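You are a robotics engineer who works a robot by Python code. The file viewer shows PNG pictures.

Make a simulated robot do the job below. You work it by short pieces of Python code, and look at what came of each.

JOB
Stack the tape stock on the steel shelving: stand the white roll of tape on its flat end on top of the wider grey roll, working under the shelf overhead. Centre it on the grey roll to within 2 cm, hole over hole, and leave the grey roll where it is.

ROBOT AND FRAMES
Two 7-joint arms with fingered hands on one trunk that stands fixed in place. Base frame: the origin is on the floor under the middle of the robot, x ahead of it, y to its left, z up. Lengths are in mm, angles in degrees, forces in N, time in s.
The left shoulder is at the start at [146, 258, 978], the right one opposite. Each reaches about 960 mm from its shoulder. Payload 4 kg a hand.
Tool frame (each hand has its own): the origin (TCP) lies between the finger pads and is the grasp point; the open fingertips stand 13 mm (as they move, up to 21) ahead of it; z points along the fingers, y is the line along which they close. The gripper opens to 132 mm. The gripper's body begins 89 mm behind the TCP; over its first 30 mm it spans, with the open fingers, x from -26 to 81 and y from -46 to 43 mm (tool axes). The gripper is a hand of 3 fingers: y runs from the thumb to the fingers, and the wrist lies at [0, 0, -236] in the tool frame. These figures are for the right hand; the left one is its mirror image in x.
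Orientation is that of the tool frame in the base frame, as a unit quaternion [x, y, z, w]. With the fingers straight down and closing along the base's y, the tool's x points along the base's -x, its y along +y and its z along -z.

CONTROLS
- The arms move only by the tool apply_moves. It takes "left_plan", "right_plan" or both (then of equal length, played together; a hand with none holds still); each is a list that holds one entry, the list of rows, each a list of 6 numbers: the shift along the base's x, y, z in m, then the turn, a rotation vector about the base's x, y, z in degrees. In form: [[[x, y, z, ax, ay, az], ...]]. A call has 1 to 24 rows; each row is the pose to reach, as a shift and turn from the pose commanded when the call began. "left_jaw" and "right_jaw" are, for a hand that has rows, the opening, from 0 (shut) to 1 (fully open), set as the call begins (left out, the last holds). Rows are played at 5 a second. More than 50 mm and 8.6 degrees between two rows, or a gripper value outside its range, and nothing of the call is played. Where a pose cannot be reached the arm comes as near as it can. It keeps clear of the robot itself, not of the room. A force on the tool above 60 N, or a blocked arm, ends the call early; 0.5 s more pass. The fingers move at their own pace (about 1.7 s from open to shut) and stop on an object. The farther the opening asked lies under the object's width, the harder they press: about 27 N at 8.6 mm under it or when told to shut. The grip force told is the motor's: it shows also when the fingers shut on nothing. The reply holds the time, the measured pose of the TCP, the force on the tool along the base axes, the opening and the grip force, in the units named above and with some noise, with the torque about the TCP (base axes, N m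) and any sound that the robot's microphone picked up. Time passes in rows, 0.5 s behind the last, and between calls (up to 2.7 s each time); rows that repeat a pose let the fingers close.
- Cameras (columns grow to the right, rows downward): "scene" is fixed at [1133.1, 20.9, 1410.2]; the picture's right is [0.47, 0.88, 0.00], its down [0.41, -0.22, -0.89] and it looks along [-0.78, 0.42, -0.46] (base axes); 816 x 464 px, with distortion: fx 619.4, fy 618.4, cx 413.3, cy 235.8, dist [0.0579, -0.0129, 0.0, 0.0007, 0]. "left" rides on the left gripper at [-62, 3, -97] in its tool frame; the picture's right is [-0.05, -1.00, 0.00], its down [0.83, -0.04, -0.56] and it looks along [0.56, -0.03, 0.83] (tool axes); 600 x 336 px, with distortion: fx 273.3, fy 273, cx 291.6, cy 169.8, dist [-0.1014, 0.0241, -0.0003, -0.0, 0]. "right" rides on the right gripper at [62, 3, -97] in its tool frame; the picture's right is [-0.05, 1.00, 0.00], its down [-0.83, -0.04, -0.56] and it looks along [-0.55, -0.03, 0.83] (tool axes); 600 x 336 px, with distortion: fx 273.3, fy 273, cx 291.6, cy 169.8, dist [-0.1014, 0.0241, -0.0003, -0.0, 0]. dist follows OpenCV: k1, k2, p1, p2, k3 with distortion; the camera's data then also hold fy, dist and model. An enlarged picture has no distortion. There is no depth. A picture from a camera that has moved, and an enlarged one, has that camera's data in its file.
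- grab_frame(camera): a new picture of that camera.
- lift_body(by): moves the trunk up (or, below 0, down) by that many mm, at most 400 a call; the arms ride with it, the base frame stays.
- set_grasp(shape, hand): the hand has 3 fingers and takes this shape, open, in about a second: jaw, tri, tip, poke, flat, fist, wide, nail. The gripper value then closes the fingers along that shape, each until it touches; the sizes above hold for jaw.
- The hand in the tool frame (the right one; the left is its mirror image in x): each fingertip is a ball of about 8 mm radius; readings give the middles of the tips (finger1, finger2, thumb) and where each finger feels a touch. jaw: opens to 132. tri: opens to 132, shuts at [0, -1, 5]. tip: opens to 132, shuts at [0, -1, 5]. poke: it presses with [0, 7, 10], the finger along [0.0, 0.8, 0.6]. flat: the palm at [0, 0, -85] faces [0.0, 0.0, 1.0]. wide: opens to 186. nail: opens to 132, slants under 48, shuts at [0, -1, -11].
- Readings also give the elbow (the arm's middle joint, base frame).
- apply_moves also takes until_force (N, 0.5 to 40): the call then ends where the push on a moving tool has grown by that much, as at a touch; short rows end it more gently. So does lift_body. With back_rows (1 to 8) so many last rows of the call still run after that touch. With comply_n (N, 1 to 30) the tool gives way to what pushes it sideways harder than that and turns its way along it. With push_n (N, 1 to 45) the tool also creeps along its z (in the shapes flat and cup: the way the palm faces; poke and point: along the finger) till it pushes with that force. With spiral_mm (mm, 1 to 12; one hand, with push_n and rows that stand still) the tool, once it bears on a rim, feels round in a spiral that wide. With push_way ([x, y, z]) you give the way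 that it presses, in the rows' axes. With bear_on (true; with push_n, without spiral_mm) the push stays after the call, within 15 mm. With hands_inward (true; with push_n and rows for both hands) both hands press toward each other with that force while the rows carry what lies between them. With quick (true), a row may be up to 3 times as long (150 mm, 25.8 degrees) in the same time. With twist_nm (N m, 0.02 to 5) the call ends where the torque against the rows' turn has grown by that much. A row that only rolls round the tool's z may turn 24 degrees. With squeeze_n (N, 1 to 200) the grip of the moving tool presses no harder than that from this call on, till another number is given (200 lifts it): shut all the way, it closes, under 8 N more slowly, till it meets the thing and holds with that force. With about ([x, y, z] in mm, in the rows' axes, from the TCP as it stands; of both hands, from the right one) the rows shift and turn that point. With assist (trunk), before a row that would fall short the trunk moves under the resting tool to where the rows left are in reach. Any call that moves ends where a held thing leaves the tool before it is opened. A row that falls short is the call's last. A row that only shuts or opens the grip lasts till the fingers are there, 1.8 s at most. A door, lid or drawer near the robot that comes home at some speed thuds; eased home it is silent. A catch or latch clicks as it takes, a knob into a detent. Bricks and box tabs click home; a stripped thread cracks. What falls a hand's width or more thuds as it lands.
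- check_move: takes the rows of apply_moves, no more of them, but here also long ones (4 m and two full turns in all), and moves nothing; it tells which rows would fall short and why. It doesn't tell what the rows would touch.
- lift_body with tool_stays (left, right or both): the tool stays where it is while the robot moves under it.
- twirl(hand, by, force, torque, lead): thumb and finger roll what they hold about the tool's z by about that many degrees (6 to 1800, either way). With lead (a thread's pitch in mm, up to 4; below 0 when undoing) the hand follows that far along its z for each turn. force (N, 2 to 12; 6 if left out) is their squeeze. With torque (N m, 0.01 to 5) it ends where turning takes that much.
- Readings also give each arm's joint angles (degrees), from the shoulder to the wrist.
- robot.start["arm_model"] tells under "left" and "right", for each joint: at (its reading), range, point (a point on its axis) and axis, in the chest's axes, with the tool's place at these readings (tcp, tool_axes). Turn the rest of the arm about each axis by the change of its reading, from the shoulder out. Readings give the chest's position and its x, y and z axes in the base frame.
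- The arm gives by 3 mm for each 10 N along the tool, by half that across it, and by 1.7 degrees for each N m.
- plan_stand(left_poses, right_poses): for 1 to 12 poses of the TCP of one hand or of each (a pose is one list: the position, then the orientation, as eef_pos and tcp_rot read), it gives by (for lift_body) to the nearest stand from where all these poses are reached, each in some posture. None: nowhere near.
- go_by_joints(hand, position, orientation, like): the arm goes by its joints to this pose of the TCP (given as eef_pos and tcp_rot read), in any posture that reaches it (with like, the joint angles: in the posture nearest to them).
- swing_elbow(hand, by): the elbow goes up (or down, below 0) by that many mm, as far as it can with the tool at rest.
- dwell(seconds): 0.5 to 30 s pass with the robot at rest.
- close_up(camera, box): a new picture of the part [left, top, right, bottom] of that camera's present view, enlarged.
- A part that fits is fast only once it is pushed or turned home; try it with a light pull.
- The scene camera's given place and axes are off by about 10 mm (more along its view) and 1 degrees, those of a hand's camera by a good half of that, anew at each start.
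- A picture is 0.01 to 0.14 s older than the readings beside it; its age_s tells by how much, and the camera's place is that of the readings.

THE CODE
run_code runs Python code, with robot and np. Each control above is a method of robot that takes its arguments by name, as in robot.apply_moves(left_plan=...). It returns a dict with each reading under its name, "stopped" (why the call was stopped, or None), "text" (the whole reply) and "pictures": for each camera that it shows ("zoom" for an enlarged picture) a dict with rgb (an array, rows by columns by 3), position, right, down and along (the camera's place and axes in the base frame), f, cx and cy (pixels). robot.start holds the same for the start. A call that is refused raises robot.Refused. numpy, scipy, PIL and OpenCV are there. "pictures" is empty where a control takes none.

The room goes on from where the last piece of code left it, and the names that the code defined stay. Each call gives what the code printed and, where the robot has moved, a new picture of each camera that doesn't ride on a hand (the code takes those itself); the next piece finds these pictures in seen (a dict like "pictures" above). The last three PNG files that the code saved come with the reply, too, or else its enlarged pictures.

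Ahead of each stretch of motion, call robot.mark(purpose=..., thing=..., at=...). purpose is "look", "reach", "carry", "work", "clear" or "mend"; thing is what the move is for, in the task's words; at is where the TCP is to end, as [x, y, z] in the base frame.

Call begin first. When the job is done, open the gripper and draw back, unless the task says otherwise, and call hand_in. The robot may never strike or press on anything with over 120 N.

Request:
begin()

```text
The code runs in /workdir/runs/start0.
time: 0.0
left_eef_pos: [655.9, 259.3, 1091.9]
left_tcp_rot: [0.0, 1.0, 0.0, 0.0]
left_contact_force: [0.8, 0.2, -1.0]
left_moment: [0.0, 0.03, 0.01]
left_grip_width: 132.0
left_grip_force: 0.1
left_shape: jaw
left_fingertips: [[-11.7, 74.3, 4.8], [12.2, 73.8, 4.6], [-0.1, -74.4, 4.2]]
left_joint angles: [154.7, 39.4, -92.7, 82.9, 119.5, -115.3, 139.6]
left_elbow: [363.1, 448.0, 1155.8]
right_eef_pos: [564.5, 29.4, 1092.8]
right_tcp_rot: [0.001, 1.0, -0.001, -0.001]
right_contact_force: [0.5, -0.3, -0.7]
right_moment: [0.01, -0.02, 0.0]
right_grip_width: 132.1
right_grip_force: 0.0
right_shape: jaw
right_fingertips: [[12.2, 74.0, 5.4], [-12.2, 73.9, 5.3], [0.4, -74.5, 4.2]]
right_joint angles: [145.6, 10.5, -71.2, 82.8, 120.0, -115.2, -5.7]
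right_elbow: [431.5, -292.1, 1161.3]
trunk travel left (down, up): [-50.0, 412.0]
chest position: [116.6, 1.7, 993.1]
chest axes: [[0.9065, -0.0006, -0.4221], [0.0002, 1.0, -0.0011], [0.4221, 0.0009, 0.9065]]
at 0 s; pictures: scene
```

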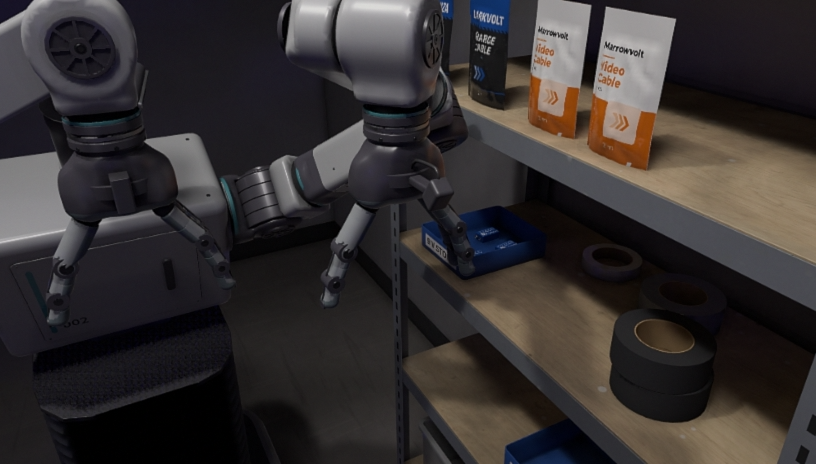

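```python
from PIL import Image
import cv2, json
print({k:(v if k not in('pictures','arm_model','text') else None) for k,v in robot.start.items()})
print(robot.start['arm_model'])
def info(p): return {k:(v if k!='rgb' else v.shape) for k,v in p.items()}
s=robot.grab_frame(camera='scene'); print(info(s['pictures']['scene']))
def gam(a,g=0.55): return (255*(a/255.)**g).astype(np.uint8)
z=robot.close_up(camera='scene',box=[540,200,780,440]); zp=z['pictures']['zoom']; print(info(zp))
Image.fromarray(gam(zp['rgb'])).save('z.png')
l=robot.grab_frame(camera='left')['pictures']['left']; r=robot.grab_frame(camera='right')['pictures']['right']
print(info(l),info(r))
Image.fromarray(gam(np.vstack([l['rgb'],r['rgb']]),0.7)).resize((900,1008)).save('h.png')
Image.fromarray(gam(s['pictures']['scene']['rgb'])).resize((1632,928),Image.LANCZOS).save('s.png')
```

```text
{'stopped': None, 'text': None, 'time': 0.0, 'left_eef_pos': [655.9, 259.3, 1091.9], 'left_tcp_rot': [0.0, 1.0, 0.0, 0.0], 'left_contact_force': [0.8, 0.2, -1.0], 'left_moment': [0.0, 0.03, 0.01], 'left_grip_width': 132.0, 'left_grip_force': 0.1, 'left_shape': 'jaw', 'left_fingertips': [[-11.7, 74.3, 4.8], [12.2, 73.8, 4.6], [-0.1, -74.4, 4.2]], 'left_joint angles': [154.7, 39.4, -92.7, 82.9, 119.5, -115.3, 139.6], 'left_elbow': [363.1, 448.0, 1155.8], 'right_eef_pos': [564.5, 29.4, 1092.8], 'right_tcp_rot': [0.001, 1.0, -0.001, -0.001], 'right_contact_force': [0.5, -0.3, -0.7], 'right_moment': [0.01, -0.02, 0.0], 'right_grip_width': 132.1, 'right_grip_force': 0.0, 'right_shape': 'jaw', 'right_fingertips': [[12.2, 74.0, 5.4], [-12.2, 73.9, 5.3], [0.4, -74.5, 4.2]], 'right_joint angles': [145.6, 10.5, -71.2, 82.8, 120.0, -115.2, -5.7], 'right_elbow': [431.5, -292.1, 1161.3], 'trunk travel left (down, up)': [-50.0, 412.0],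 'chest position': [116.6, 1.7, 993.1], 'chest axes': [[0.9065, -0.0006, -0.4221], [0.0002, 1.0, -0.0011], [0.4221, 0.0009, 0.9065]], 'pictures': None, 'arm_model': None}
{'left': {'at': [154.7, 39.38, -92.69, 82.95, 119.49, -115.32, 139.58], 'range': [[-66.0, 170.0], [-23.0, 147.0], [-147.0, 147.0], [2.0, 144.0], [-164.0, 164.0], [-115.0, 115.0], [-172.0, 172.0]], 'point': [[33.3, 183.6, -0.9], [33.2, 257.1, -0.8], [66.4, 321.7, 70.7], [153.5, 448.1, 255.0], [203.9, 388.8, 350.6], [336.8, 256.6, 532.9], [360.3, 256.7, 483.2]], 'axis': [[0.0005, -1.0, -0.001], [-0.9069, -0.0008, 0.4214], [-0.3254, -0.6339, -0.7016], [0.8933, 0.0372, -0.448], [-0.3477, 0.6888, -0.6361], [-0.6877, -0.6485, -0.3264], [-0.4274, -0.0018, 0.9041]], 'slides': [False, False, False, False, False, False, False], 'tcp': [437.8, 257.0, 319.2], 'tool_axes': [[-0.9041, -0.0001, -0.4274], [-0.0008, 1.0, 0.0016], [0.4274, 0.0018, -0.9041]]}, 'right': {'at': [145.56, 10.53, -71.19, 82.84, 119.95, -115.18, -5.71], 'range': [[-66.0, 170.0], [-23.0, 147.0], [-147.0, 147.0], [2.0, 144.0], [-164.0, 164.0], [-115.0, 115.0], [-172.0, 172.0]], 'point': [[33.4, -185.7, -1.2], [33.5, -259.3, -1.3], [89.6, -277.9, 81.7], [215.1, -292.2, 285.5], [221.0, -194.3, 360.2], [254.1, 27.1, 495.2], [277.6, 27.2, 445.5]], 'axis': [[0.0005, -1.0, -0.001], [0.8285, 0.0009, -0.56], [0.5507, -0.1833, 0.8143], [-0.8171, -0.3179, 0.481], [-0.1007, 0.9001, 0.4239], [0.8998, -0.0994, 0.4248], [0.427, 0.0009, -0.9042]], 'slides': [False, False, False, False, False, False, False], 'tcp': [355.0, 27.3, 281.5], 'tool_axes': [[-0.9042, -0.0001, -0.427], [-0.0005, 1.0, 0.0008], [0.427, 0.0009, -0.9042]]}}
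{'position': array([1133.1,   20.9, 1410.2]), 'right': array([0.4706, 0.8823, 0.    ]), 'down': array([ 0.4088, -0.218 , -0.8862]), 'along': array([-0.7819,  0.4171, -0.4633]), 'f': 619.4, 'cx': 413.3, 'cy': 235.8, 'fy': 618.4, 'dist': array([ 0.0579, -0.0129,  0.    ,  0.0007,  0.    ]), 'model': 'radial', 'age_s': 0.022, 'rgb': (464, 816, 3)}
{'position': array([1133.1,   20.9, 1410.2]), 'right': array([0.4706, 0.8823, 0.    ]), 'down': array([ 0.4088, -0.218 , -0.8862]), 'along': array([-0.7819,  0.4171, -0.4633]), 'f': 1191.9, 'cx': 13.8, 'cy': 68.7, 'age_s': 0.022, 'rgb': (459, 816, 3)}
{'position': array([ 716.6,  262.4, 1187.8]), 'right': array([ 5.250e-02, -9.987e-01, -5.000e-04]), 'down': array([-0.8303, -0.0439,  0.5556]), 'along': array([-0.5548, -0.0288, -0.8315]), 'f': 273.3, 'cx': 291.6, 'cy': 169.8, 'fy': 273.0, 'dist': array([-0.1014,  0.0241, -0.0003, -0.    ,  0.    ]), 'model': 'radial', 'age_s': 0.028, 'rgb': (336, 600, 3)} {'position': array([ 503.3,   34. , 1191. ]), 'right': array([ 0.0504,  0.9987, -0.0018]), 'down': array([ 0.8309, -0.0408,  0.5549]), 'along': array([ 0.5542, -0.0295, -0.8319]), 'f': 273.3, 'cx': 291.6, 'cy': 169.8, 'fy': 273.0, 'dist': array([-0.1014,  0.0241, -0.0003, -0.    ,  0.    ]), 'model': 'radial', 'age_s': 0.028, 'rgb': (336, 600, 3)}
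at 0 s; pictures: z.png, h.png, s.png
```

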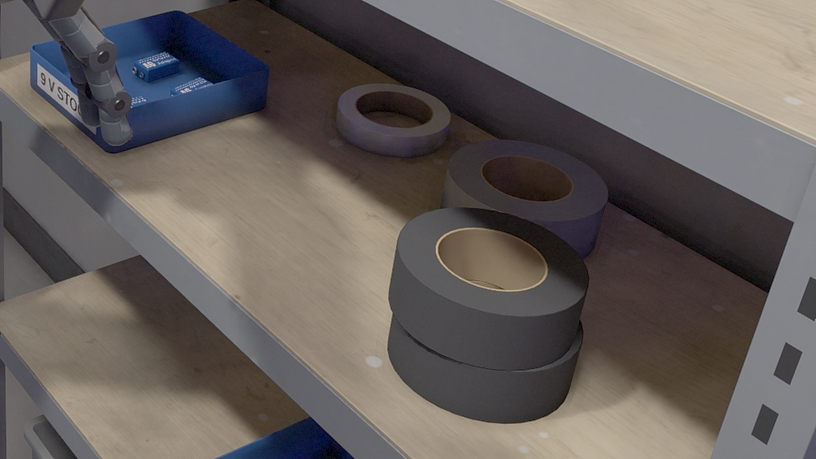

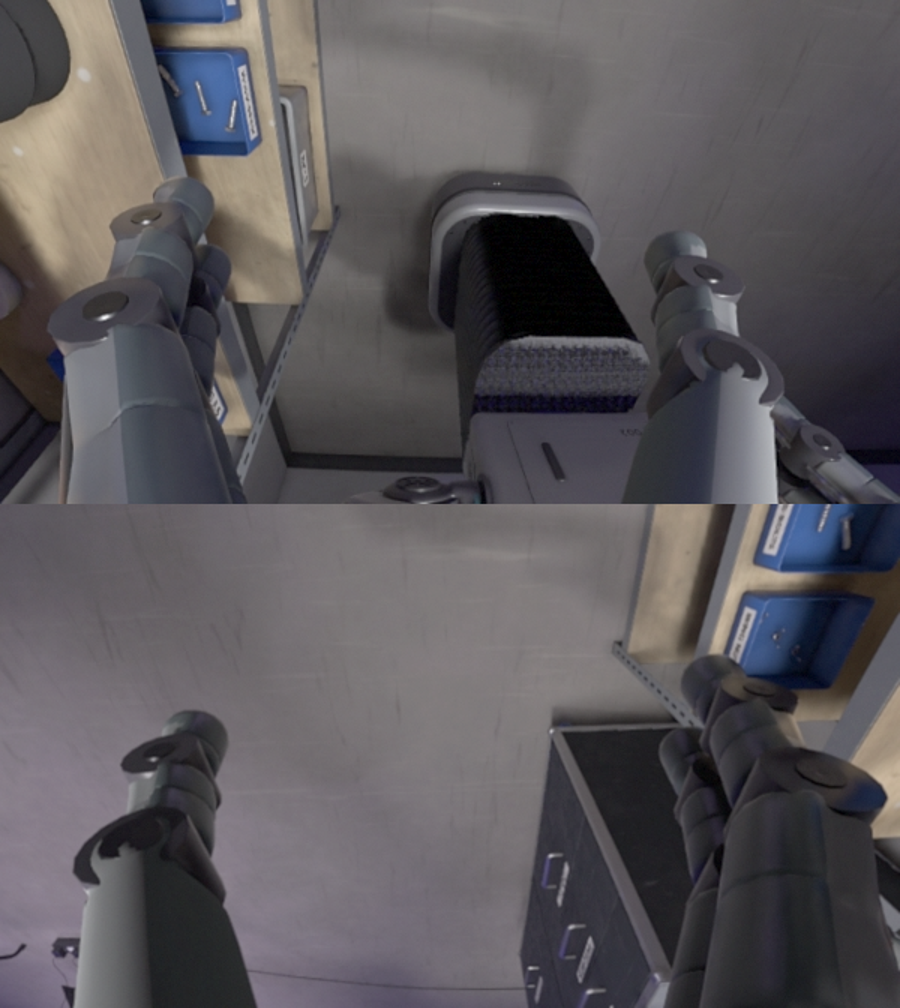

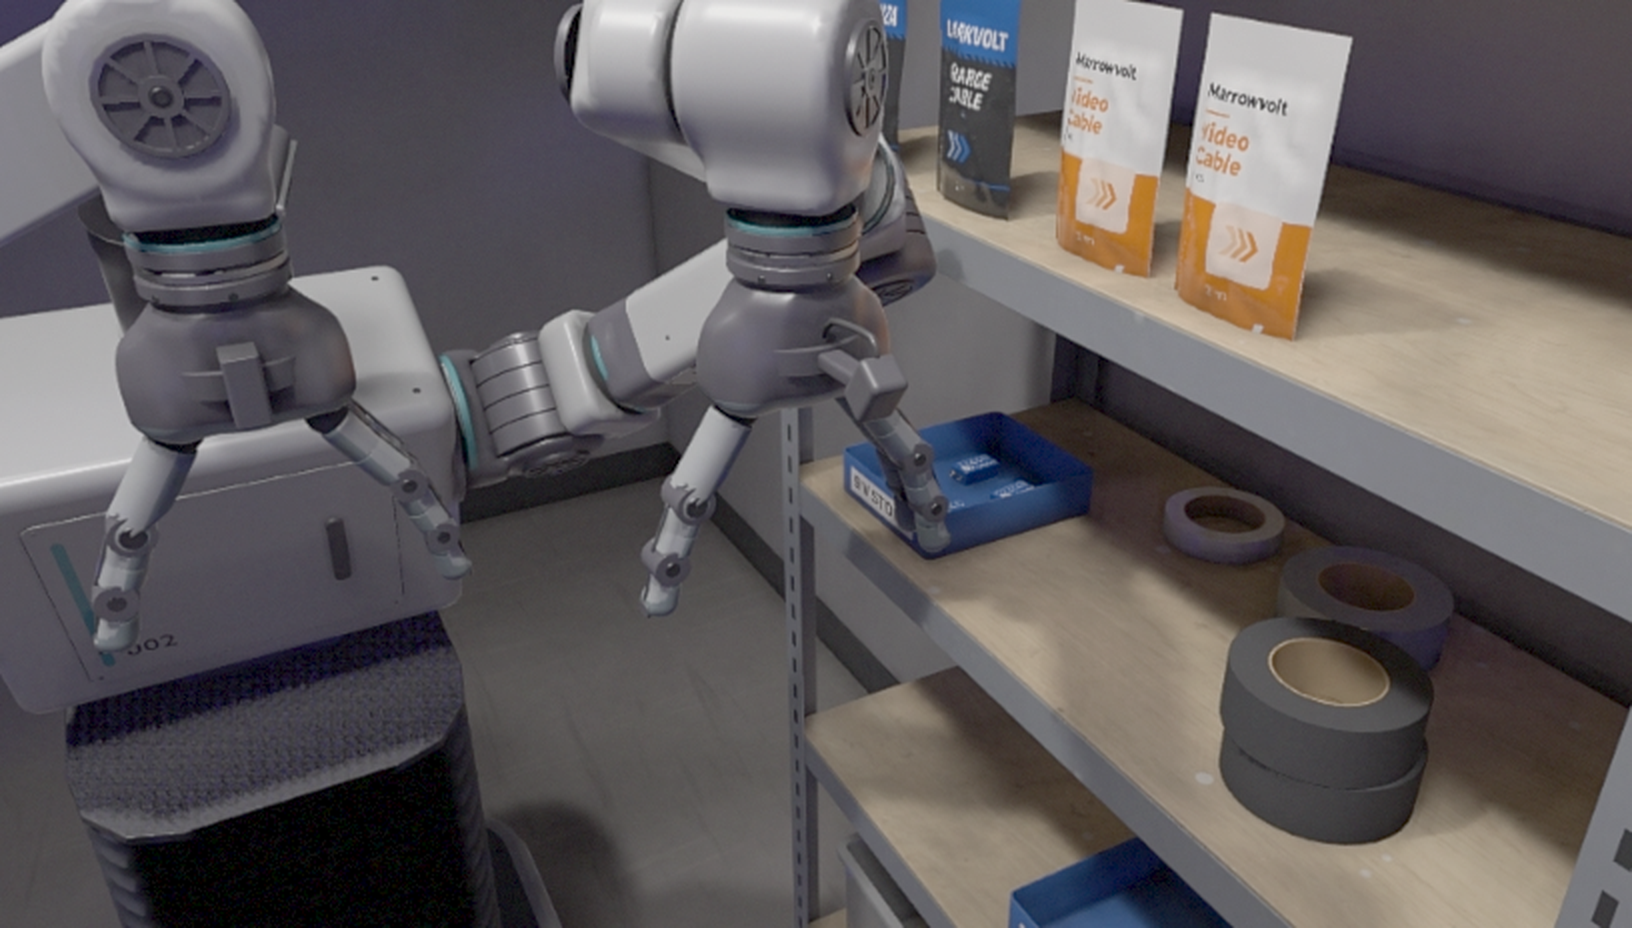

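```python
def sv(p,name,g=0.55): Image.fromarray(gam(p['rgb'],g)).save(name)
def cu(cam,box): return robot.close_up(camera=cam,box=box)['pictures']['zoom']
zl=cu('left',[0,0,200,112]); zl2=cu('left',[0,112,240,336]); zs=cu('scene',[570,225,740,345])
sv(zl,'a.png',0.8); sv(zl2,'b.png',0.6); sv(zs,'c.png',0.45)
for p in (zl,zl2,zs): print(info(p))
S=s['pictures']['scene']; L0=l; R0=r
```

```text
{'position': array([ 716.6,  262.4, 1187.8]), 'right': array([ 5.250e-02, -9.987e-01, -5.000e-04]), 'down': array([-0.8303, -0.0439,  0.5556]), 'along': array([-0.5548, -0.0288, -0.8315]), 'f': 692.6, 'cx': 830.6, 'cy': 480.9, 'age_s': 0.028, 'rgb': (332, 600, 3)}
{'position': array([ 716.6,  262.4, 1187.8]), 'right': array([ 5.250e-02, -9.987e-01, -5.000e-04]), 'down': array([-0.8303, -0.0439,  0.5556]), 'along': array([-0.5548, -0.0288, -0.8315]), 'f': 362.6, 'cx': 462.7, 'cy': 84.7, 'age_s': 0.028, 'rgb': (332, 600, 3)}
{'position': array([1133.1,   20.9, 1410.2]), 'right': array([0.4706, 0.8823, 0.    ]), 'down': array([ 0.4088, -0.218 , -0.8862]), 'along': array([-0.7819,  0.4171, -0.4633]), 'f': 2378.9, 'cx': -508.7, 'cy': 41.2, 'age_s': 0.022, 'rgb': (459, 816, 3)}
at 0 s; pictures: a.png, b.png, c.png
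```

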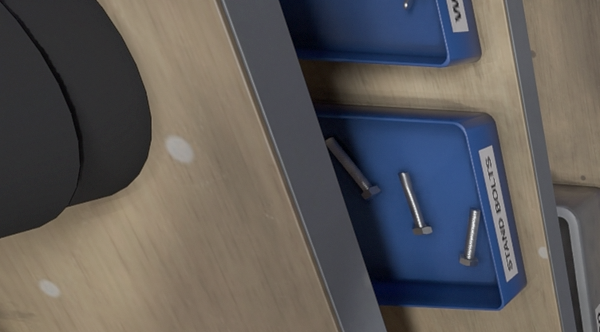

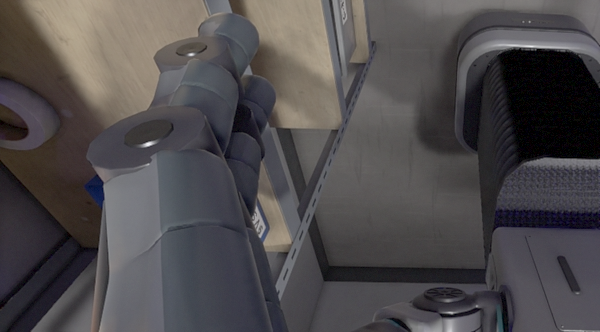

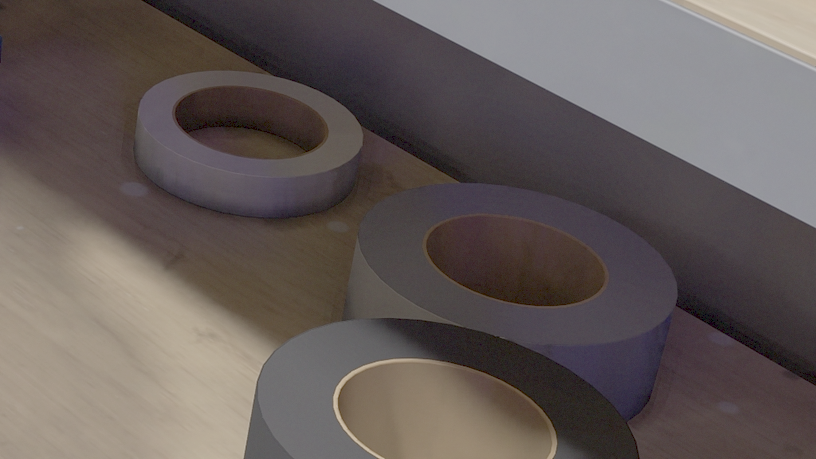

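```python
def ray(p,u,v):
    f=p['f']; fy=p.get('fy',f)
    if 'dist' in p:
        K=np.array([[f,0,p['cx']],[0,fy,p['cy']],[0,0,1]])
        x,y=cv2.undistortPoints(np.array([[[u,v]]],float),K,np.array(p['dist'],float))[0,0]
    else: x,y=(u-p['cx'])/f,(v-p['cy'])/fy
    d=np.array(p['along'])+x*np.array(p['right'])+y*np.array(p['down'])
    return np.array(p['position'],float),d/np.linalg.norm(d)
def onz(p,u,v,z):
    o,d=ray(p,u,v); return o+d*(z-o[2])/d[2]
def ony(p,u,v,y):
    o,d=ray(p,u,v); return o+d*(y-o[1])/d[1]
def tri(*obs):
    A=np.zeros((3,3));b=np.zeros(3);R=[]
    for p,u,v in obs:
        o,d=ray(p,u,v);M=np.eye(3)-np.outer(d,d);A+=M;b+=M@o;R.append((o,M))
    X=np.linalg.solve(A,b); return X,[np.linalg.norm(M@(X-o)) for o,M in R]
def proj(p,X):
    X=np.atleast_2d(X)-np.array(p['position'])
    c=np.stack([X@np.array(p['right']),X@np.array(p['down']),X@np.array(p['along'])],1)
    x,y=c[:,0]/c[:,2],c[:,1]/c[:,2]
    if 'dist' in p:
        k1,k2,p1,p2,k3=p['dist'];r2=x*x+y*y;q=1+k1*r2+k2*r2**2+k3*r2**3
        x,y=x*q+2*p1*x*y+p2*(r2+2*x*x),y*q+p1*(r2+2*y*y)+2*p2*x*y
    return np.stack([p['cx']+p['f']*x,p['cy']+p.get('fy',p['f'])*y],1)
np.set_printoptions(precision=1,suppress=True)
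X,e=tri((zp,374,361),(zl,179,149));print(X,e)
h=X[2]
print('spot2',onz(zl,49,289,h),proj(zp,onz(zl,49,289,h)))
print('front edge left',onz(zl,218,0,h),onz(zl,341,331,h))
print('front edge scene',onz(zp,0,91,h),onz(zp,406,458,h),onz(S,401,234,h))
print('back edge',onz(zs,145,3,h),onz(zs,815,385,h),onz(S,537,200,h))
print('white top', [onz(zs,u,v,h+22) for u,v in [(137,110),(362,140),(250,122),(174,112),(327,133)]])
print('white base',[onz(zs,u,v,h) for u,v in [(135,152),(357,183),(270,217)]])
print('grey top', [onz(zs,u,v,h+50) for u,v in [(357,232),(677,293),(516,260),(425,245),(607,275)]])
print('black base',[onz(zp,u,v,h) for u,v in [(388,345),(500,422),(572,385)]])
print('black top',[onz(zp,u,v,h+100) for u,v in [(396,248),(492,260),(588,275),(436,248),(548,270)]])
print('bin',[onz(zp,u,v,h) for u,v in [(30,88),(110,153),(268,108)]])
```

```text
[642.2 596.2 791.8] [np.float64(1.9306071067186803), np.float64(1.9306071067185024)]
spot2 [562.2 708.9 791.8] [[409.2 261.2]]
front edge left [708.6 550.4 791.8] [545.  548.2 791.8]
front edge scene [128.3 540.  791.8] [727.6 543.6 791.8] [ 69.4 558.1 791.8]
back edge [225.4 934.  791.8] [651.  937.6 791.8] [ 65.  929.3 791.8]
white top [array([349.5, 814.2, 813.8]), array([426.3, 892.7, 813.8]), array([386.1, 856.3, 813.8]), array([360. , 829.4, 813.8]), array([412.8, 882.5, 813.8])]
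white base [array([354.2, 812.3, 791.8]), array([430.6, 889.8, 791.8]), array([434.1, 827.6, 791.8])]
grey top [array([518.4, 787.5, 841.8]), array([618.8, 871.7, 841.8]), array([568. , 831.7, 841.8]), array([540.5, 806. , 841.8]), array([595. , 856.9, 841.8])]
black base [array([634.3, 616.1, 791.8]), array([733.8, 627.8, 791.8]), array([732. , 704.8, 791.8])]
black top [array([638.2, 600.7, 891.8]), array([681.5, 651.1, 891.8]), array([725.8, 697.2, 891.8]), array([651.9, 626.4, 891.8]), array([708.6, 677. , 891.8])]
bin [array([137.6, 571.9, 791.8]), array([292.4, 576.9, 791.8]), array([294.2, 771.9, 791.8])]
at 0 s; pictures: none, as the robot has not moved
```

```python
for y in (540,548):
    print('top edge',ony(zp,436,0,y),ony(zp,815,145,y),ony(S,470,113,y))
    print('beam low',ony(zp,362,0,y),ony(zp,795,221,y),ony(S,473,146,y))
    print('mid beam low',ony(zp,0,120,y),ony(zp,345,457,y))
    print('posts',ony(zp,712,458,y),ony(zp,800,205,y),ony(S,392,250,y),ony(S,400,250,y))
    
z2=cu('scene',[380,90,620,300]); sv(z2,'a.png',0.5)
z3=cu('scene',[570,235,655,290]); sv(z3,'b.png',0.45)
z4=cu('scene',[630,265,735,335]); sv(z4,'c.png',0.45)
print(info(z2),info(z3),info(z4))
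```

```text
top edge [ 686.3  540.  1121.9] [ 904.1  540.  1139.2] [ 346.1  540.  1133.9]
beam low [ 628.7  540.  1098.9] [ 907.1  540.  1100.9] [ 358.8  540.  1084.4]
mid beam low [127.9 540.  755.4] [678.4 540.  750. ]
posts [908.8 540.  957.3] [ 906.8  540.  1109.3] [ 60.7 540.  752.5] [ 99.8 540.  771.6]
top edge [ 679.5  548.  1117.4] [ 900.6  548.  1135.1] [ 333.9  548.  1129.7]
beam low [ 620.9  548.  1094.1] [ 903.6  548.  1096.1] [ 346.8  548.  1079.4]
mid beam low [112.4 548.  745.3] [671.3 548.  739.8]
posts [905.4 548.  950.3] [ 903.3  548.  1104.7] [ 44.1 548.  742.4] [ 83.8 548.  761.8]
{'position': array([1133.1,   20.9, 1410.2]), 'right': array([0.5, 0.9, 0. ]), 'down': array([ 0.4, -0.2, -0.9]), 'along': array([-0.8,  0.4, -0.5]), 'f': 1355.2, 'cx': 219.8, 'cy': 318.3, 'age_s': 0.022, 'rgb': (459, 816, 3)} {'position': array([1133.1,   20.9, 1410.2]), 'right': array([0.5, 0.9, 0. ]), 'down': array([ 0.4, -0.2, -0.9]), 'along': array([-0.8,  0.4, -0.5]), 'f': 5181.4, 'cx': -1246.3, 'cy': 6.7, 'age_s': 0.022, 'rgb': (459, 816, 3)} {'position': array([1133.1,   20.9, 1410.2]), 'right': array([0.5, 0.9, 0. ]), 'down': array([ 0.4, -0.2, -0.9]), 'along': array([-0.8,  0.4, -0.5]), 'f': 4079.8, 'cx': -1342.6, 'cy': -189.9, 'age_s': 0.022, 'rgb': (459, 816, 3)}
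at 0 s; pictures: a.png, b.png, c.png
```

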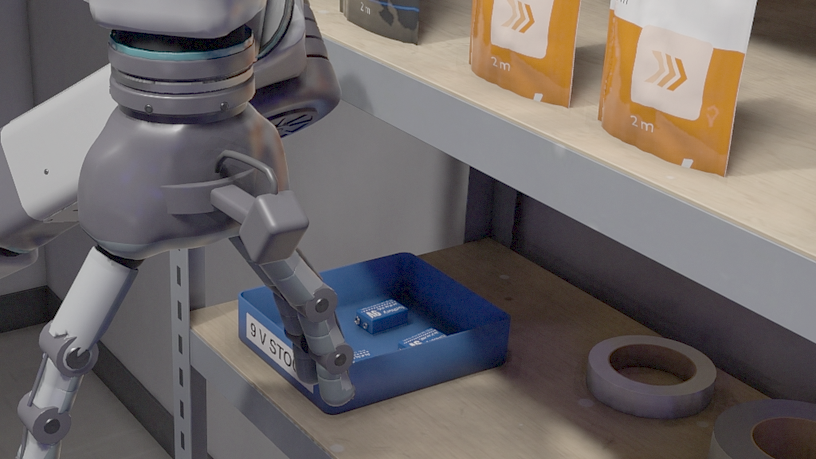

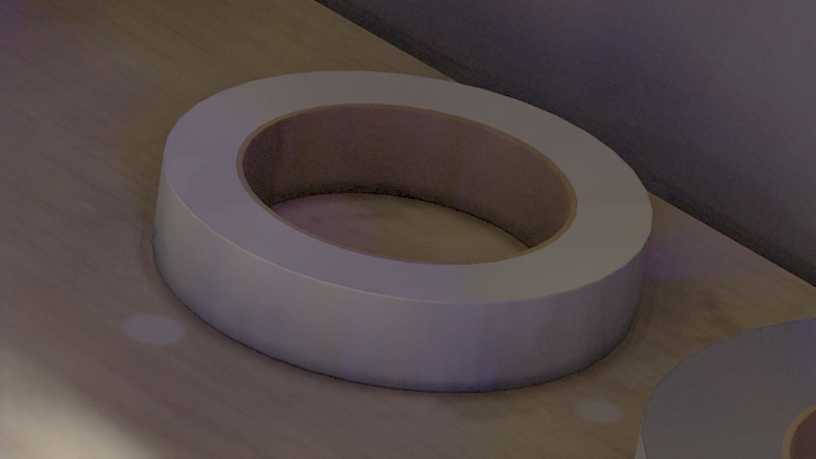

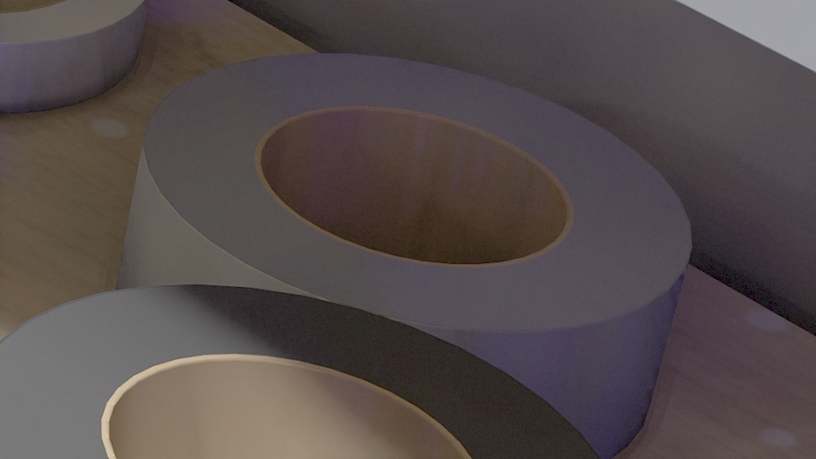

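```python
from scipy.optimize import least_squares
from scipy.spatial.transform import Rotation as Rot
def circ(c,r,z,n=720):
    t=np.linspace(0,2*np.pi,n); return np.stack([c[0]+r*np.cos(t),c[1]+r*np.sin(t),np.full(n,z)],1)
def fitc(p,pts,z):
    P=np.array([onz(p,u,v,z)[:2] for u,v in pts])
    f=lambda q:np.hypot(*(P-q[:2]).T)-q[2]
    o=least_squares(f,[*P.mean(0),50]); return o.x,np.abs(o.fun).max()
wt=[(163,165),(200,101),(330,71),(460,84),(600,142),(652,212),(600,277),(480,302),(340,287),(220,238)]
wi=[(238,165),(280,116),(365,103),(480,123),(560,170),(577,205),(540,249),(460,264),(360,254),(280,219)]
wb=[(154,245),(200,318),(300,367),(450,392),(560,378),(630,330)]
gt=[(144,145),(190,76),(310,53),(450,68),(600,130),(691,240),(640,302),(500,330),(300,293),(190,222)]
gi=[(256,160),(290,118),(360,107),(470,125),(550,172),(573,213),(540,253),(460,266),(360,250),(285,207)]
print('wb',fitc(z3,wb,h))
for t in (19,22,24,26): print(t,fitc(z3,wt,h+t),fitc(z3,wi,h+t))
for t in (44,48,50,54): print(t,fitc(z4,gt,h+t),fitc(z4,gi,h+t), onz(z4,640,435,h),onz(z4,617,457,h))
def draw(p,curves,name,g=0.55,sc=1):
    im=cv2.resize(gam(p['rgb'],g),None,fx=sc,fy=sc,interpolation=cv2.INTER_CUBIC)
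    for C in curves:
        dz=(C-np.array(p['position']))@np.array(p['along']); C=C[dz>10]
        if len(C)==0: continue
        for u,v in proj(p,C)[::6]:
            if abs(u)<5000 and abs(v)<5000: cv2.circle(im,(int(round((u+.5)*sc-.5)),int(round((v+.5)*sc-.5))),1,(0,255,0),-1)
    Image.fromarray(im).save(name)
W=fitc(z3,wt,h+24)[0]
draw(zl2,[circ(W,W[2],h+24),circ(W,W[2],h),circ(W,38,h+24)],'a.png',sc=2)
```

```text
wb (array([388. , 854.1,  54.4]), np.float64(0.397060658175306))
19 (array([381.8, 860.1,  55.2]), np.float64(0.8459654602600111)) (array([382. , 860.7,  38.4]), np.float64(0.633534386146259))
22 (array([385.6, 855.9,  55. ]), np.float64(0.8417316752581598)) (array([385.7, 856.5,  38.2]), np.float64(0.6303637503931014))
24 (array([388.1, 853.1,  54.8]), np.float64(0.8389091518148959)) (array([388.2, 853.7,  38.1]), np.float64(0.6282499933059853))
26 (array([390.6, 850.3,  54.6]), np.float64(0.8360866280871946)) (array([390.7, 850.9,  37.9]), np.float64(0.6261362360648022))
44 (array([560.9, 839.6,  65.9]), np.float64(1.7744039034680128)) (array([561.3, 840.2,  38.3]), np.float64(1.0330258300031332)) [626.6 859.7 791.8] [630.2 846.7 791.8]
48 (array([564.9, 833.9,  65.5]), np.float64(1.762048172287436)) (array([565.3, 834.5,  38. ]), np.float64(1.0258325470688447)) [626.6 859.7 791.8] [630.2 846.7 791.8]
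50 (array([566.9, 831.1,  65.2]), np.float64(1.7558703064384105)) (array([567.3, 831.6,  37.9]), np.float64(1.0222359055377979)) [626.6 859.7 791.8] [630.2 846.7 791.8]
54 (array([570.9, 825.4,  64.8]), np.float64(1.7435145755706571)) (array([571.3, 825.9,  37.6]), np.float64(1.0150426227294318)) [626.6 859.7 791.8] [630.2 846.7 791.8]
at 0 s; pictures: a.png
```

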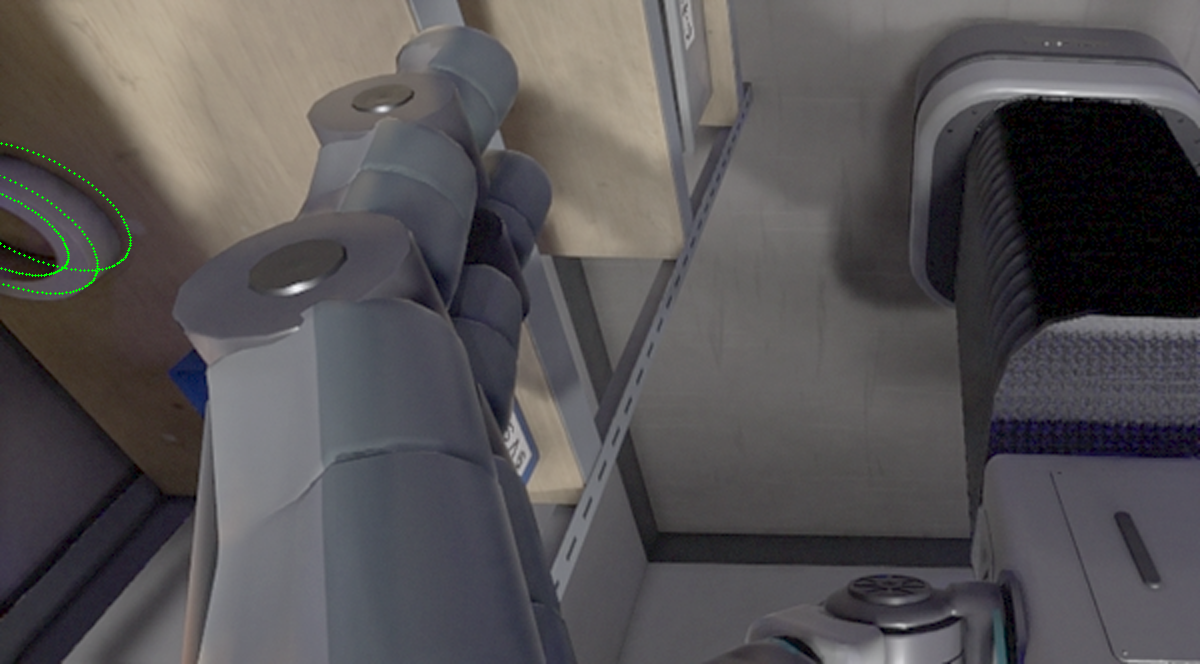

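```python
AM=robot.start['arm_model']['left']
Q0=np.array(AM['at']); PT=np.array(AM['point']); AX=np.array(AM['axis']); AX/=np.linalg.norm(AX,axis=1)[:,None]; RG=np.array(AM['range'])
def chest(r): return np.array(r['chest position']),np.array(r['chest axes']).T
CH0=chest(robot.start)
def fk(q,ch=CH0):
    R=np.eye(3);t=np.zeros(3);P=[];A=[]
    for i in range(7):
        P.append(R@PT[i]+t);A.append(R@AX[i])
        Ri=Rot.from_rotvec(AX[i]*np.radians(q[i]-Q0[i])).as_matrix()
        t=t+R@(PT[i]-Ri@PT[i]);R=R@Ri
    c,C=ch
    return c+C@(R@np.array(AM['tcp'])+t), C@R@np.array(AM['tool_axes']).T, c+np.array(P)@C.T, np.array(A)@C.T
p,R_,P,A=fk(Q0);print(p,R_.round(2),P,sep='\n')
def ori(psi,th):
    ps,t=np.radians([psi,th])
    z=np.array([np.sin(ps)*np.cos(t),np.cos(ps)*np.cos(t),-np.sin(t)]);x=np.array([-np.sin(ps)*np.sin(t),-np.cos(ps)*np.sin(t),-np.cos(t)])
    return np.stack([x,np.cross(z,x),z],1)
def quat(R): return Rot.from_matrix(R).as_quat().tolist()
def row(p0,R0,p,R): return [*((np.array(p)-p0)/1000),*np.degrees(Rot.from_matrix(R@R0.T).as_rotvec())]
p0=np.array(robot.start['left_eef_pos']);Rs=Rot.from_quat(robot.start['left_tcp_rot']).as_matrix()
rows=[row(p0,Rs,*a) for a in [([500,480,900],ori(25,35)),([370,760,870],ori(20,45)),([388,854,808],ori(20,48)),([565,834,860],ori(25,48))]]
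c=robot.check_move(left_plan=[rows]);print(c)
print(robot.plan_stand(left_poses=[[388,854,808,*quat(ori(20,48))],[565,834,860,*quat(ori(25,48))]]))
```

```text
[ 648.3  258.7 1097.4]
[[-1.  0.  0.]
 [ 0.  1.  0.]
 [-0.  0. -1.]]
[[ 146.4  185.3  978. ]
 [ 146.4  258.8  978.1]
 [ 206.7  323.4 1028.8]
 [ 363.5  449.9 1159. ]
 [ 449.5  390.7 1224.4]
 [ 646.9  258.6 1333.7]
 [ 647.2  258.6 1278.8]]
{'stopped': None, 'text': 'left hand would fall short: row 1, 2 (row 1: joint 1, 7 at its end (1 is at the shoulder); short by 175.0 mm and 45.0 degrees; another posture of the arm reaches the last pose; with assist the robot looks for a place from which the rows are in reach)\nleft fingertips at the last pose, as now bent (base frame): [[501.0, 875.0, 866.0], [494.0, 859.0, 850.0], [632.0, 804.0, 858.0]]', 'left hand would fall short': 'row 1, 2 (row 1: joint 1, 7 at its end (1 is at the shoulder); short by 175.0 mm and 45.0 degrees; another posture of the arm reaches the last pose; with assist the robot looks for a place from which the rows are in reach)', 'left fingertips at the last pose, as now bent (base frame)': [[501.0, 875.0, 866.0], [494.0, 859.0, 850.0], [632.0, 804.0, 858.0]], 'pictures': {}}
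{'stopped': None, 'text': 'by: 0.0', 'by': 0.0, 'pictures': {}}
at 0 s; pictures: scene
```

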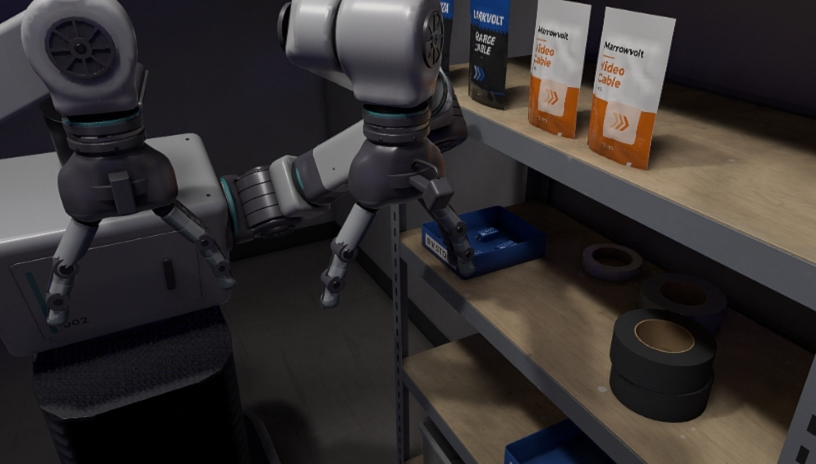

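```python
def boxd(Pn,lo,hi):
    d=np.maximum(np.maximum(np.array(lo)-Pn,Pn-np.array(hi)),0); return np.linalg.norm(d,axis=1)
def cyld(Pn,c,r,z0,z1):
    a=np.maximum(np.hypot(Pn[:,0]-c[0],Pn[:,1]-c[1])-r,0);b=np.maximum(np.maximum(z0-Pn[:,2],Pn[:,2]-z1),0);return np.hypot(a,b)
OB={'shelf':lambda X:boxd(X,[45,543,748],[950,940,792]),'beam':lambda X:boxd(X,[45,543,1085],[950,575,1132]),
'top':lambda X:boxd(X,[45,543,1108],[950,940,1400]),'post':lambda X:boxd(X,[40,540,0],[95,585,1800]),'post2':lambda X:boxd(X,[900,540,0],[950,585,1800]),
'bin':lambda X:boxd(X,[135,570,790],[296,774,842]),'black':lambda X:cyld(X,(681,651),68,790,895)}
def spheres(q,ch=CH0):
    p,R,P,A=fk(q,ch); sh,el,wr=P[1],P[3],P[5]; out=[]
    for t in np.linspace(0.3,1,6): out.append((*(sh+(el-sh)*t),60,0))
    for t in np.linspace(0,0.9,9): out.append((*(el+(wr-el)*t),52,1))
    for k in (-45,0,45): out.append((*(wr+A[5]*k),52,2))
    for loc,r in [((0,0,-180),45),((0,0,-120),46),((-62,0,-97),24),((0,45,-70),22),((0,-45,-70),20),((0,65,-35),20),((0,-65,-35),18)]: out.append((*(p+R@np.array(loc)),r,3))
    return np.array(out)
NM=['upper','fore','wrist','hand']
def clear(q,ch=CH0,full=False):
    Sx=spheres(q,ch); res={}
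    for k,f in OB.items():
        d=f(Sx[:,:3])-Sx[:,3]
        for j in range(4):
            if j==3 and k=='shelf' and Sx[-1,1]>650: continue
            res[(k,NM[j])]=d[Sx[:,4]==j].min()
    o=sorted(res.items(),key=lambda a:a[1]); return [(a,round(b)) for a,b in o[:3]] if full else o[0][1]
def swivel(q,ch=CH0):
    p,R,P,A=fk(q,ch); u=P[5]-P[1];u/=np.linalg.norm(u);d=np.array([0,0,-1.]);d-=u*(d@u);d/=np.linalg.norm(d);n=np.cross(d,u)
    e=P[3]-P[1]; return np.degrees(np.arctan2(e@n,e@d))
def ik(p,R,phi,seed,ch=CH0):
    def f(q):
        a,b,P,A=fk(q,ch); return np.r_[a-p,np.degrees(Rot.from_matrix(b@R.T).as_rotvec())*3,((swivel(q,ch)-phi+180)%360-180)*0.5]
    o=least_squares(f,np.clip(seed,RG[:,0]+1,RG[:,1]-1),bounds=(RG[:,0],RG[:,1])); return o.x,np.abs(o.fun).max()
print('start swivel',swivel(Q0),clear(Q0,full=True))
def chl(lift):
    # rough guess: chest rises and unbows
    a=np.radians(25*(1-lift/412.)); C=np.array([[np.cos(a),0,np.sin(a)],[0,1,0],[-np.sin(a),0,np.cos(a)]])
    return np.array([116.6*(1-0.5*lift/412),1.7,993.1+lift]),C
for lift in (0,180):
  ch=chl(lift)
  for name,p,R in [('pick',[388,854,808],ori(20,48)),('place',[565,834,866],ori(25,46))]:
    for phi in (-30,0,30,50,70,90):
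        best=None
        for sd in ([40,40,30,90,0,0,0],[60,20,60,90,90,-60,90],[60,20,60,90,-90,60,-90],[60,20,60,90,0,-60,120]):
            q,e=ik(np.array(p),R,phi,np.array(sd,float),ch)
            if e<1 and (best is None or np.abs(q-Q0).sum()<np.abs(best-Q0).sum()): best=q
        print(lift,name,phi,best,*( [fk(best,ch)[2][3],clear(best,ch,True)[:2]] if best is not None else []))
```

```text
start swivel -96.49307606140864 [(('top', 'upper'), 33), (('beam', 'upper'), 37), (('top', 'fore'), 41)]
0 pick -30 [ 10.3  42.8  54.8 109.4  19.1 -94.3 124. ] [106.5 508.6 749.4] [(('bin', 'fore'), -52), (('shelf', 'fore'), -42)]
0 pick 0 [ 38.4  31.6  53.7 105.5  -2.3 -98.  101.7] [230.4 458.7 714.9] [(('bin', 'fore'), -52), (('shelf', 'fore'), -38)]
0 pick 30 [ 64.   21.5  59.9 101.4 -24.6 -92.9  79.5] [352.7 408.7 751.7] [(('shelf', 'fore'), -1), (('bin', 'fore'), 5)]
0 pick 50 [ 80.7  16.2  67.   99.1 -38.5 -85.1  66.5] [417.2 381.8 811.2] [(('bin', 'hand'), 39), (('shelf', 'fore'), 41)]
0 pick 70 [ 97.6  12.8  75.6  97.4 -51.2 -74.8  55.5] [458.9 364.1 890.7] [(('bin', 'hand'), 39), (('top', 'wrist'), 55)]
0 pick 90 [114.6  11.6  85.   96.2 -63.  -62.5  46.6] [472.9 357.6 980.7] [(('bin', 'hand'), 39), (('beam', 'fore'), 51)]
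0 place -30 [ 41.3  54.1  22.5  92.5  15.6 -94.2 129.6] [228.6 541.3 805.7] [(('shelf', 'upper'), -46), (('bin', 'fore'), -40)]
0 place 0 [ 59.6  36.1  29.5  88.1  -7.9 -94.9 109.6] [320.8 471.7 776.7] [(('shelf', 'fore'), -3), (('top', 'wrist'), 9)]
0 place 30 [ 77.4  20.5  42.9  83.7 -31.9 -87.5  91.1] [407.6 398.2 808.8] [(('top', 'wrist'), 19), (('top', 'fore'), 43)]
0 place 50 [ 90.2  12.3  54.7  81.5 -47.3 -78.8  80.9] [451.  356.7 860. ] [(('top', 'wrist'), 15), (('top', 'fore'), 38)]
0 place 70 [104.    6.6  68.3  79.9 -62.2 -68.   73.1] [476.9 327.  928.1] [(('top', 'wrist'), 11), (('beam', 'fore'), 28)]
0 place 90 [118.5   3.8  83.2  78.9 -77.4 -55.6  68.1] [ 482.2  312.7 1005. ] [(('beam', 'fore'), 7), (('top', 'wrist'), 8)]
180 pick -30 [ -0.5  29.6  43.7  97.9   7.4 -71.5 127.5] [ 75.3 445.7 882.9] [(('post', 'fore'), 1), (('bin', 'fore'), 31)]
180 pick 0 [ 21.1  17.2  54.   95.2  -6.8 -72.9 105.3] [182.3 384.1 852.4] [(('bin', 'fore'), 29), (('bin', 'hand'), 39)]
180 pick 30 [ 43.6   9.4  68.4  92.5 -21.6 -68.9  83.7] [298.1 343.2 883.8] [(('bin', 'hand'), 39), (('bin', 'fore'), 51)]
180 pick 50 [ 59.2   7.3  79.5  90.9 -31.1 -63.4  69.9] [364.8 333.2 935.1] [(('bin', 'hand'), 39), (('top', 'wrist'), 62)]
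180 pick 70 [ 74.9   8.2  91.   89.5 -39.8 -56.2  56.6] [ 413.6  338.6 1004. ] [(('bin', 'hand'), 39), (('beam', 'fore'), 40)]
180 pick 90 [ 90.2  11.8 102.   88.4 -47.6 -47.6  43.7] [ 438.9  358.7 1082. ] [(('beam', 'fore'), 3), (('top', 'fore'), 24)]
180 place -30 [ 21.7  41.8  20.2  83.8   5.8 -74.2 135. ] [186.7 493.8 925.2] [(('top', 'wrist'), -2), (('top', 'fore'), 31)]
180 place 0 [ 36.6  25.2  33.8  80.3 -12.2 -73.4 115.6] [263.9 419.8 898.4] [(('top', 'wrist'), 6), (('top', 'fore'), 34)]
180 place 30 [ 53.7  12.4  51.4  77.  -30.8 -66.7  97.5] [348.2 356.2 927. ] [(('top', 'wrist'), 16), (('beam', 'fore'), 31)]
180 place 50 [ 66.6   6.9  65.2  75.1 -43.  -59.6  86.6] [397.3 328.1 973.3] [(('beam', 'fore'), 17), (('top', 'wrist'), 18)]
180 place 70 [ 80.2   4.3  80.2  73.6 -55.2 -50.6  77.1] [ 433.8  315.4 1034.9] [(('beam', 'fore'), -3), (('top', 'wrist'), 13)]
180 place 90 [ 94.    5.   95.7  72.5 -67.7 -40.3  69.1] [ 453.6  319.6 1104.7] [(('beam', 'fore'), -26), (('top', 'fore'), -6)]
at 0 s; pictures: none, as the robot has not moved
```

```python
def jac(q,ch):
    p,R,P,A=fk(q,ch); return np.vstack([np.cross(A,p-P).T/1000,A.T*0.3])
def follow(q,poses,ch=CH0,n=12):
    out=[]
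    for p1,R1 in poses:
        pa,Ra,_,_=fk(q,ch); rv=Rot.from_matrix(R1@Ra.T).as_rotvec()
        for t in np.linspace(0,1,n+1)[1:]:
            pt=pa+(np.array(p1)-pa)*t;Rt=Rot.from_rotvec(rv*t).as_matrix()@Ra
            for _ in range(4):
                p,R,_,_=fk(q,ch);e=np.r_[(pt-p)/1000,Rot.from_matrix(Rt@R.T).as_rotvec()*0.3]
                q=q+np.degrees(np.linalg.pinv(jac(q,ch))@e)
            out.append(q.copy())
    return out
def jpath(qa,qb,ch=CH0,n=30):
    pa,pb=fk(qa,ch)[0],fk(qb,ch)[0];u=(pb-pa)/np.linalg.norm(pb-pa);dev=0;low=1e9;cl=(1e9,);L=0;pp=pa;ymin=1e9
    for t in np.linspace(0,1,n):
        q=qa+(qb-qa)*t;p=fk(q,ch)[0];s_=np.clip((p-pa)@u,0,np.linalg.norm(pb-pa));dev=max(dev,np.linalg.norm(p-pa-u*s_));low=min(low,p[2]);L+=np.linalg.norm(p-pp);pp=p
        c=clear(q,ch,True)[0]; Sx=spheres(q,ch); ymin=min(ymin,(Sx[:,1]-Sx[:,3]).min())
        if c[1]<cl[0]: cl=(c[1],c[0],round(t,2))
    return dict(dev=round(dev),sink=round(min(pa[2],pb[2])-low),cl=cl,L=round(L),ymin=round(ymin))
for pre,ps,th in [([500,520,930],10,20),([520,560,930],15,20),([470,560,930],15,20),([480,600,930],10,20),([520,500,950],15,20)]:
  for phi in (10,30,50,70):
    q,e=ik(np.array(pre),ori(ps,th),phi,np.array([60,20,60,110,-20,-80,90.]))
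    qs=follow(q,[([375,800,880],ori(15,40)),([388,854,808],ori(15,48)),([388,854,870],ori(15,46)),([565,834,866],ori(20,46))])
    print(pre,phi,q,round(e,1),jpath(Q0,q),'| sw',[round(swivel(qs[i])) for i in (11,23,35,47)],round(min(clear(x) for x in qs)))
```

```text
[500, 520, 930] 10 [ 47.5  -6.4   6.3 127.8 -73.  -94.1 117.2] 0.0 {'dev': 195, 'sink': 0, 'cl': (33, ('top', 'upper'), np.float64(0.0)), 'L': 789, 'ymin': 25} | sw [25, 26, 26, 22] -5
[500, 520, 930] 30 [ 51.4 -23.   14.1 127.4 -82.3 -78.8 113.4] 1.2 {'dev': 258, 'sink': 0, 'cl': (33, ('top', 'upper'), np.float64(0.0)), 'L': 982, 'ymin': -41} | sw [40, 41, 41, 38] -4
[500, 520, 930] 50 [ 51.6 -23.   14.2 127.4 -82.2 -78.9 113.3] 11.2 {'dev': 258, 'sink': 0, 'cl': (33, ('top', 'upper'), np.float64(0.0)), 'L': 982, 'ymin': -41} | sw [40, 41, 41, 38] -4
[500, 520, 930] 70 [ 51.8 -23.   14.3 127.3 -82.1 -79.  113.1] 21.1 {'dev': 258, 'sink': 0, 'cl': (33, ('top', 'upper'), np.float64(0.0)), 'L': 983, 'ymin': -41} | sw [40, 41, 41, 38] -4
[520, 560, 930] 10 [ 48.8  -2.9  11.5 126.8 -63.2 -90.4 114.1] 0.0 {'dev': 190, 'sink': 0, 'cl': (33, ('top', 'upper'), np.float64(0.0)), 'L': 809, 'ymin': 34} | sw [23, 24, 24, 20] -7
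[520, 560, 930] 30 [ 55.8 -21.   20.8 126.  -73.2 -74.2 106.7] 0.0 {'dev': 261, 'sink': 0, 'cl': (33, ('top', 'upper'), np.float64(0.0)), 'L': 1029, 'ymin': -33} | sw [41, 42, 41, 38] -4
[520, 560, 930] 50 [ 57.1 -23.   22.3 125.9 -74.2 -72.4 105.8] 8.8 {'dev': 271, 'sink': 0, 'cl': (33, ('top', 'upper'), np.float64(0.0)), 'L': 1057, 'ymin': -40} | sw [43, 44, 44, 40] -5
[520, 560, 930] 70 [ 57.4 -23.   22.5 125.9 -74.  -72.6 105.5] 18.7 {'dev': 271, 'sink': 0, 'cl': (33, ('top', 'upper'), np.float64(0.0)), 'L': 1058, 'ymin': -39} | sw [43, 44, 44, 40] -6
[470, 560, 930] 10 [ 44.8  -3.2  12.6 135.4 -62.  -91.9 109.7] 0.0 {'dev': 192, 'sink': 0, 'cl': (33, ('top', 'upper'), np.float64(0.0)), 'L': 844, 'ymin': 22} | sw [23, 24, 23, 20] -9
[470, 560, 930] 30 [ 52.4 -21.5  20.3 134.7 -70.9 -75.8 101.3] 0.0 {'dev': 265, 'sink': 0, 'cl': (33, ('top', 'upper'), np.float64(0.0)), 'L': 1069, 'ymin': -47} | sw [40, 41, 40, 37] -5
[470, 560, 930] 50 [ 53.5 -23.   21.2 134.6 -71.4 -74.6 100.4] 9.1 {'dev': 272, 'sink': 0, 'cl': (33, ('top', 'upper'), np.float64(0.0)), 'L': 1090, 'ymin': -52} | sw [41, 42, 42, 39] -5
[470, 560, 930] 70 [ 53.9 -23.   21.5 134.5 -71.2 -74.8 100. ] 19.0 {'dev': 272, 'sink': 0, 'cl': (33, ('top', 'upper'), np.float64(0.0)), 'L': 1091, 'ymin': -51} | sw [41, 42, 42, 39] -6
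[480, 600, 930] 10 [ 48.3  -0.2  17.7 128.4 -61.6 -90.2 112.7] 0.0 {'dev': 179, 'sink': 0, 'cl': (26, ('beam', 'hand'), np.float64(0.93)), 'L': 853, 'ymin': 47} | sw [23, 24, 24, 20] -8
[480, 600, 930] 30 [ 57.2 -17.5  26.5 127.6 -71.3 -74.3 104.7] 0.0 {'dev': 251, 'sink': 0, 'cl': (17, ('beam', 'hand'), np.float64(0.86)), 'L': 1070, 'ymin': -16} | sw [41, 42, 41, 38] -4
[480, 600, 930] 50 [ 61.2 -23.   30.4 127.4 -74.2 -68.9 102.4] 6.6 {'dev': 281, 'sink': 0, 'cl': (4, ('beam', 'hand'), np.float64(0.86)), 'L': 1150, 'ymin': -34} | sw [47, 48, 47, 44] -7
[480, 600, 930] 70 [ 61.7 -23.   30.7 127.3 -74.1 -69.1 102. ] 16.4 {'dev': 281, 'sink': 0, 'cl': (2, ('beam', 'hand'), np.float64(0.86)), 'L': 1152, 'ymin': -33} | sw [47, 48, 48, 44] -7
[520, 500, 950] 10 [ 50.9  -7.1   3.3 127.5 -71.9 -94.9 113.5] 0.0 {'dev': 199, 'sink': 0, 'cl': (33, ('top', 'upper'), np.float64(0.0)), 'L': 765, 'ymin': 18} | sw [26, 27, 27, 24] -2
[520, 500, 950] 30 [ 53.8 -23.   10.5 127.1 -80.6 -80.6 109.6] 1.7 {'dev': 261, 'sink': 0, 'cl': (33, ('top', 'upper'), np.float64(0.0)), 'L': 949, 'ymin': -45} | sw [41, 42, 41, 38] -8
[520, 500, 950] 50 [ 54.  -23.   10.6 127.1 -80.5 -80.7 109.4] 11.7 {'dev': 261, 'sink': 0, 'cl': (33, ('top', 'upper'), np.float64(0.0)), 'L': 949, 'ymin': -45} | sw [41, 42, 41, 38] -8
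[520, 500, 950] 70 [ 54.1 -23.   10.8 127.1 -80.4 -80.7 109.3] 21.6 {'dev': 261, 'sink': 0, 'cl': (33, ('top', 'upper'), np.float64(0.0)), 'L': 950, 'ymin': -44} | sw [41, 42, 41, 38] -8
at 0 s; pictures: none, as the robot has not moved
```

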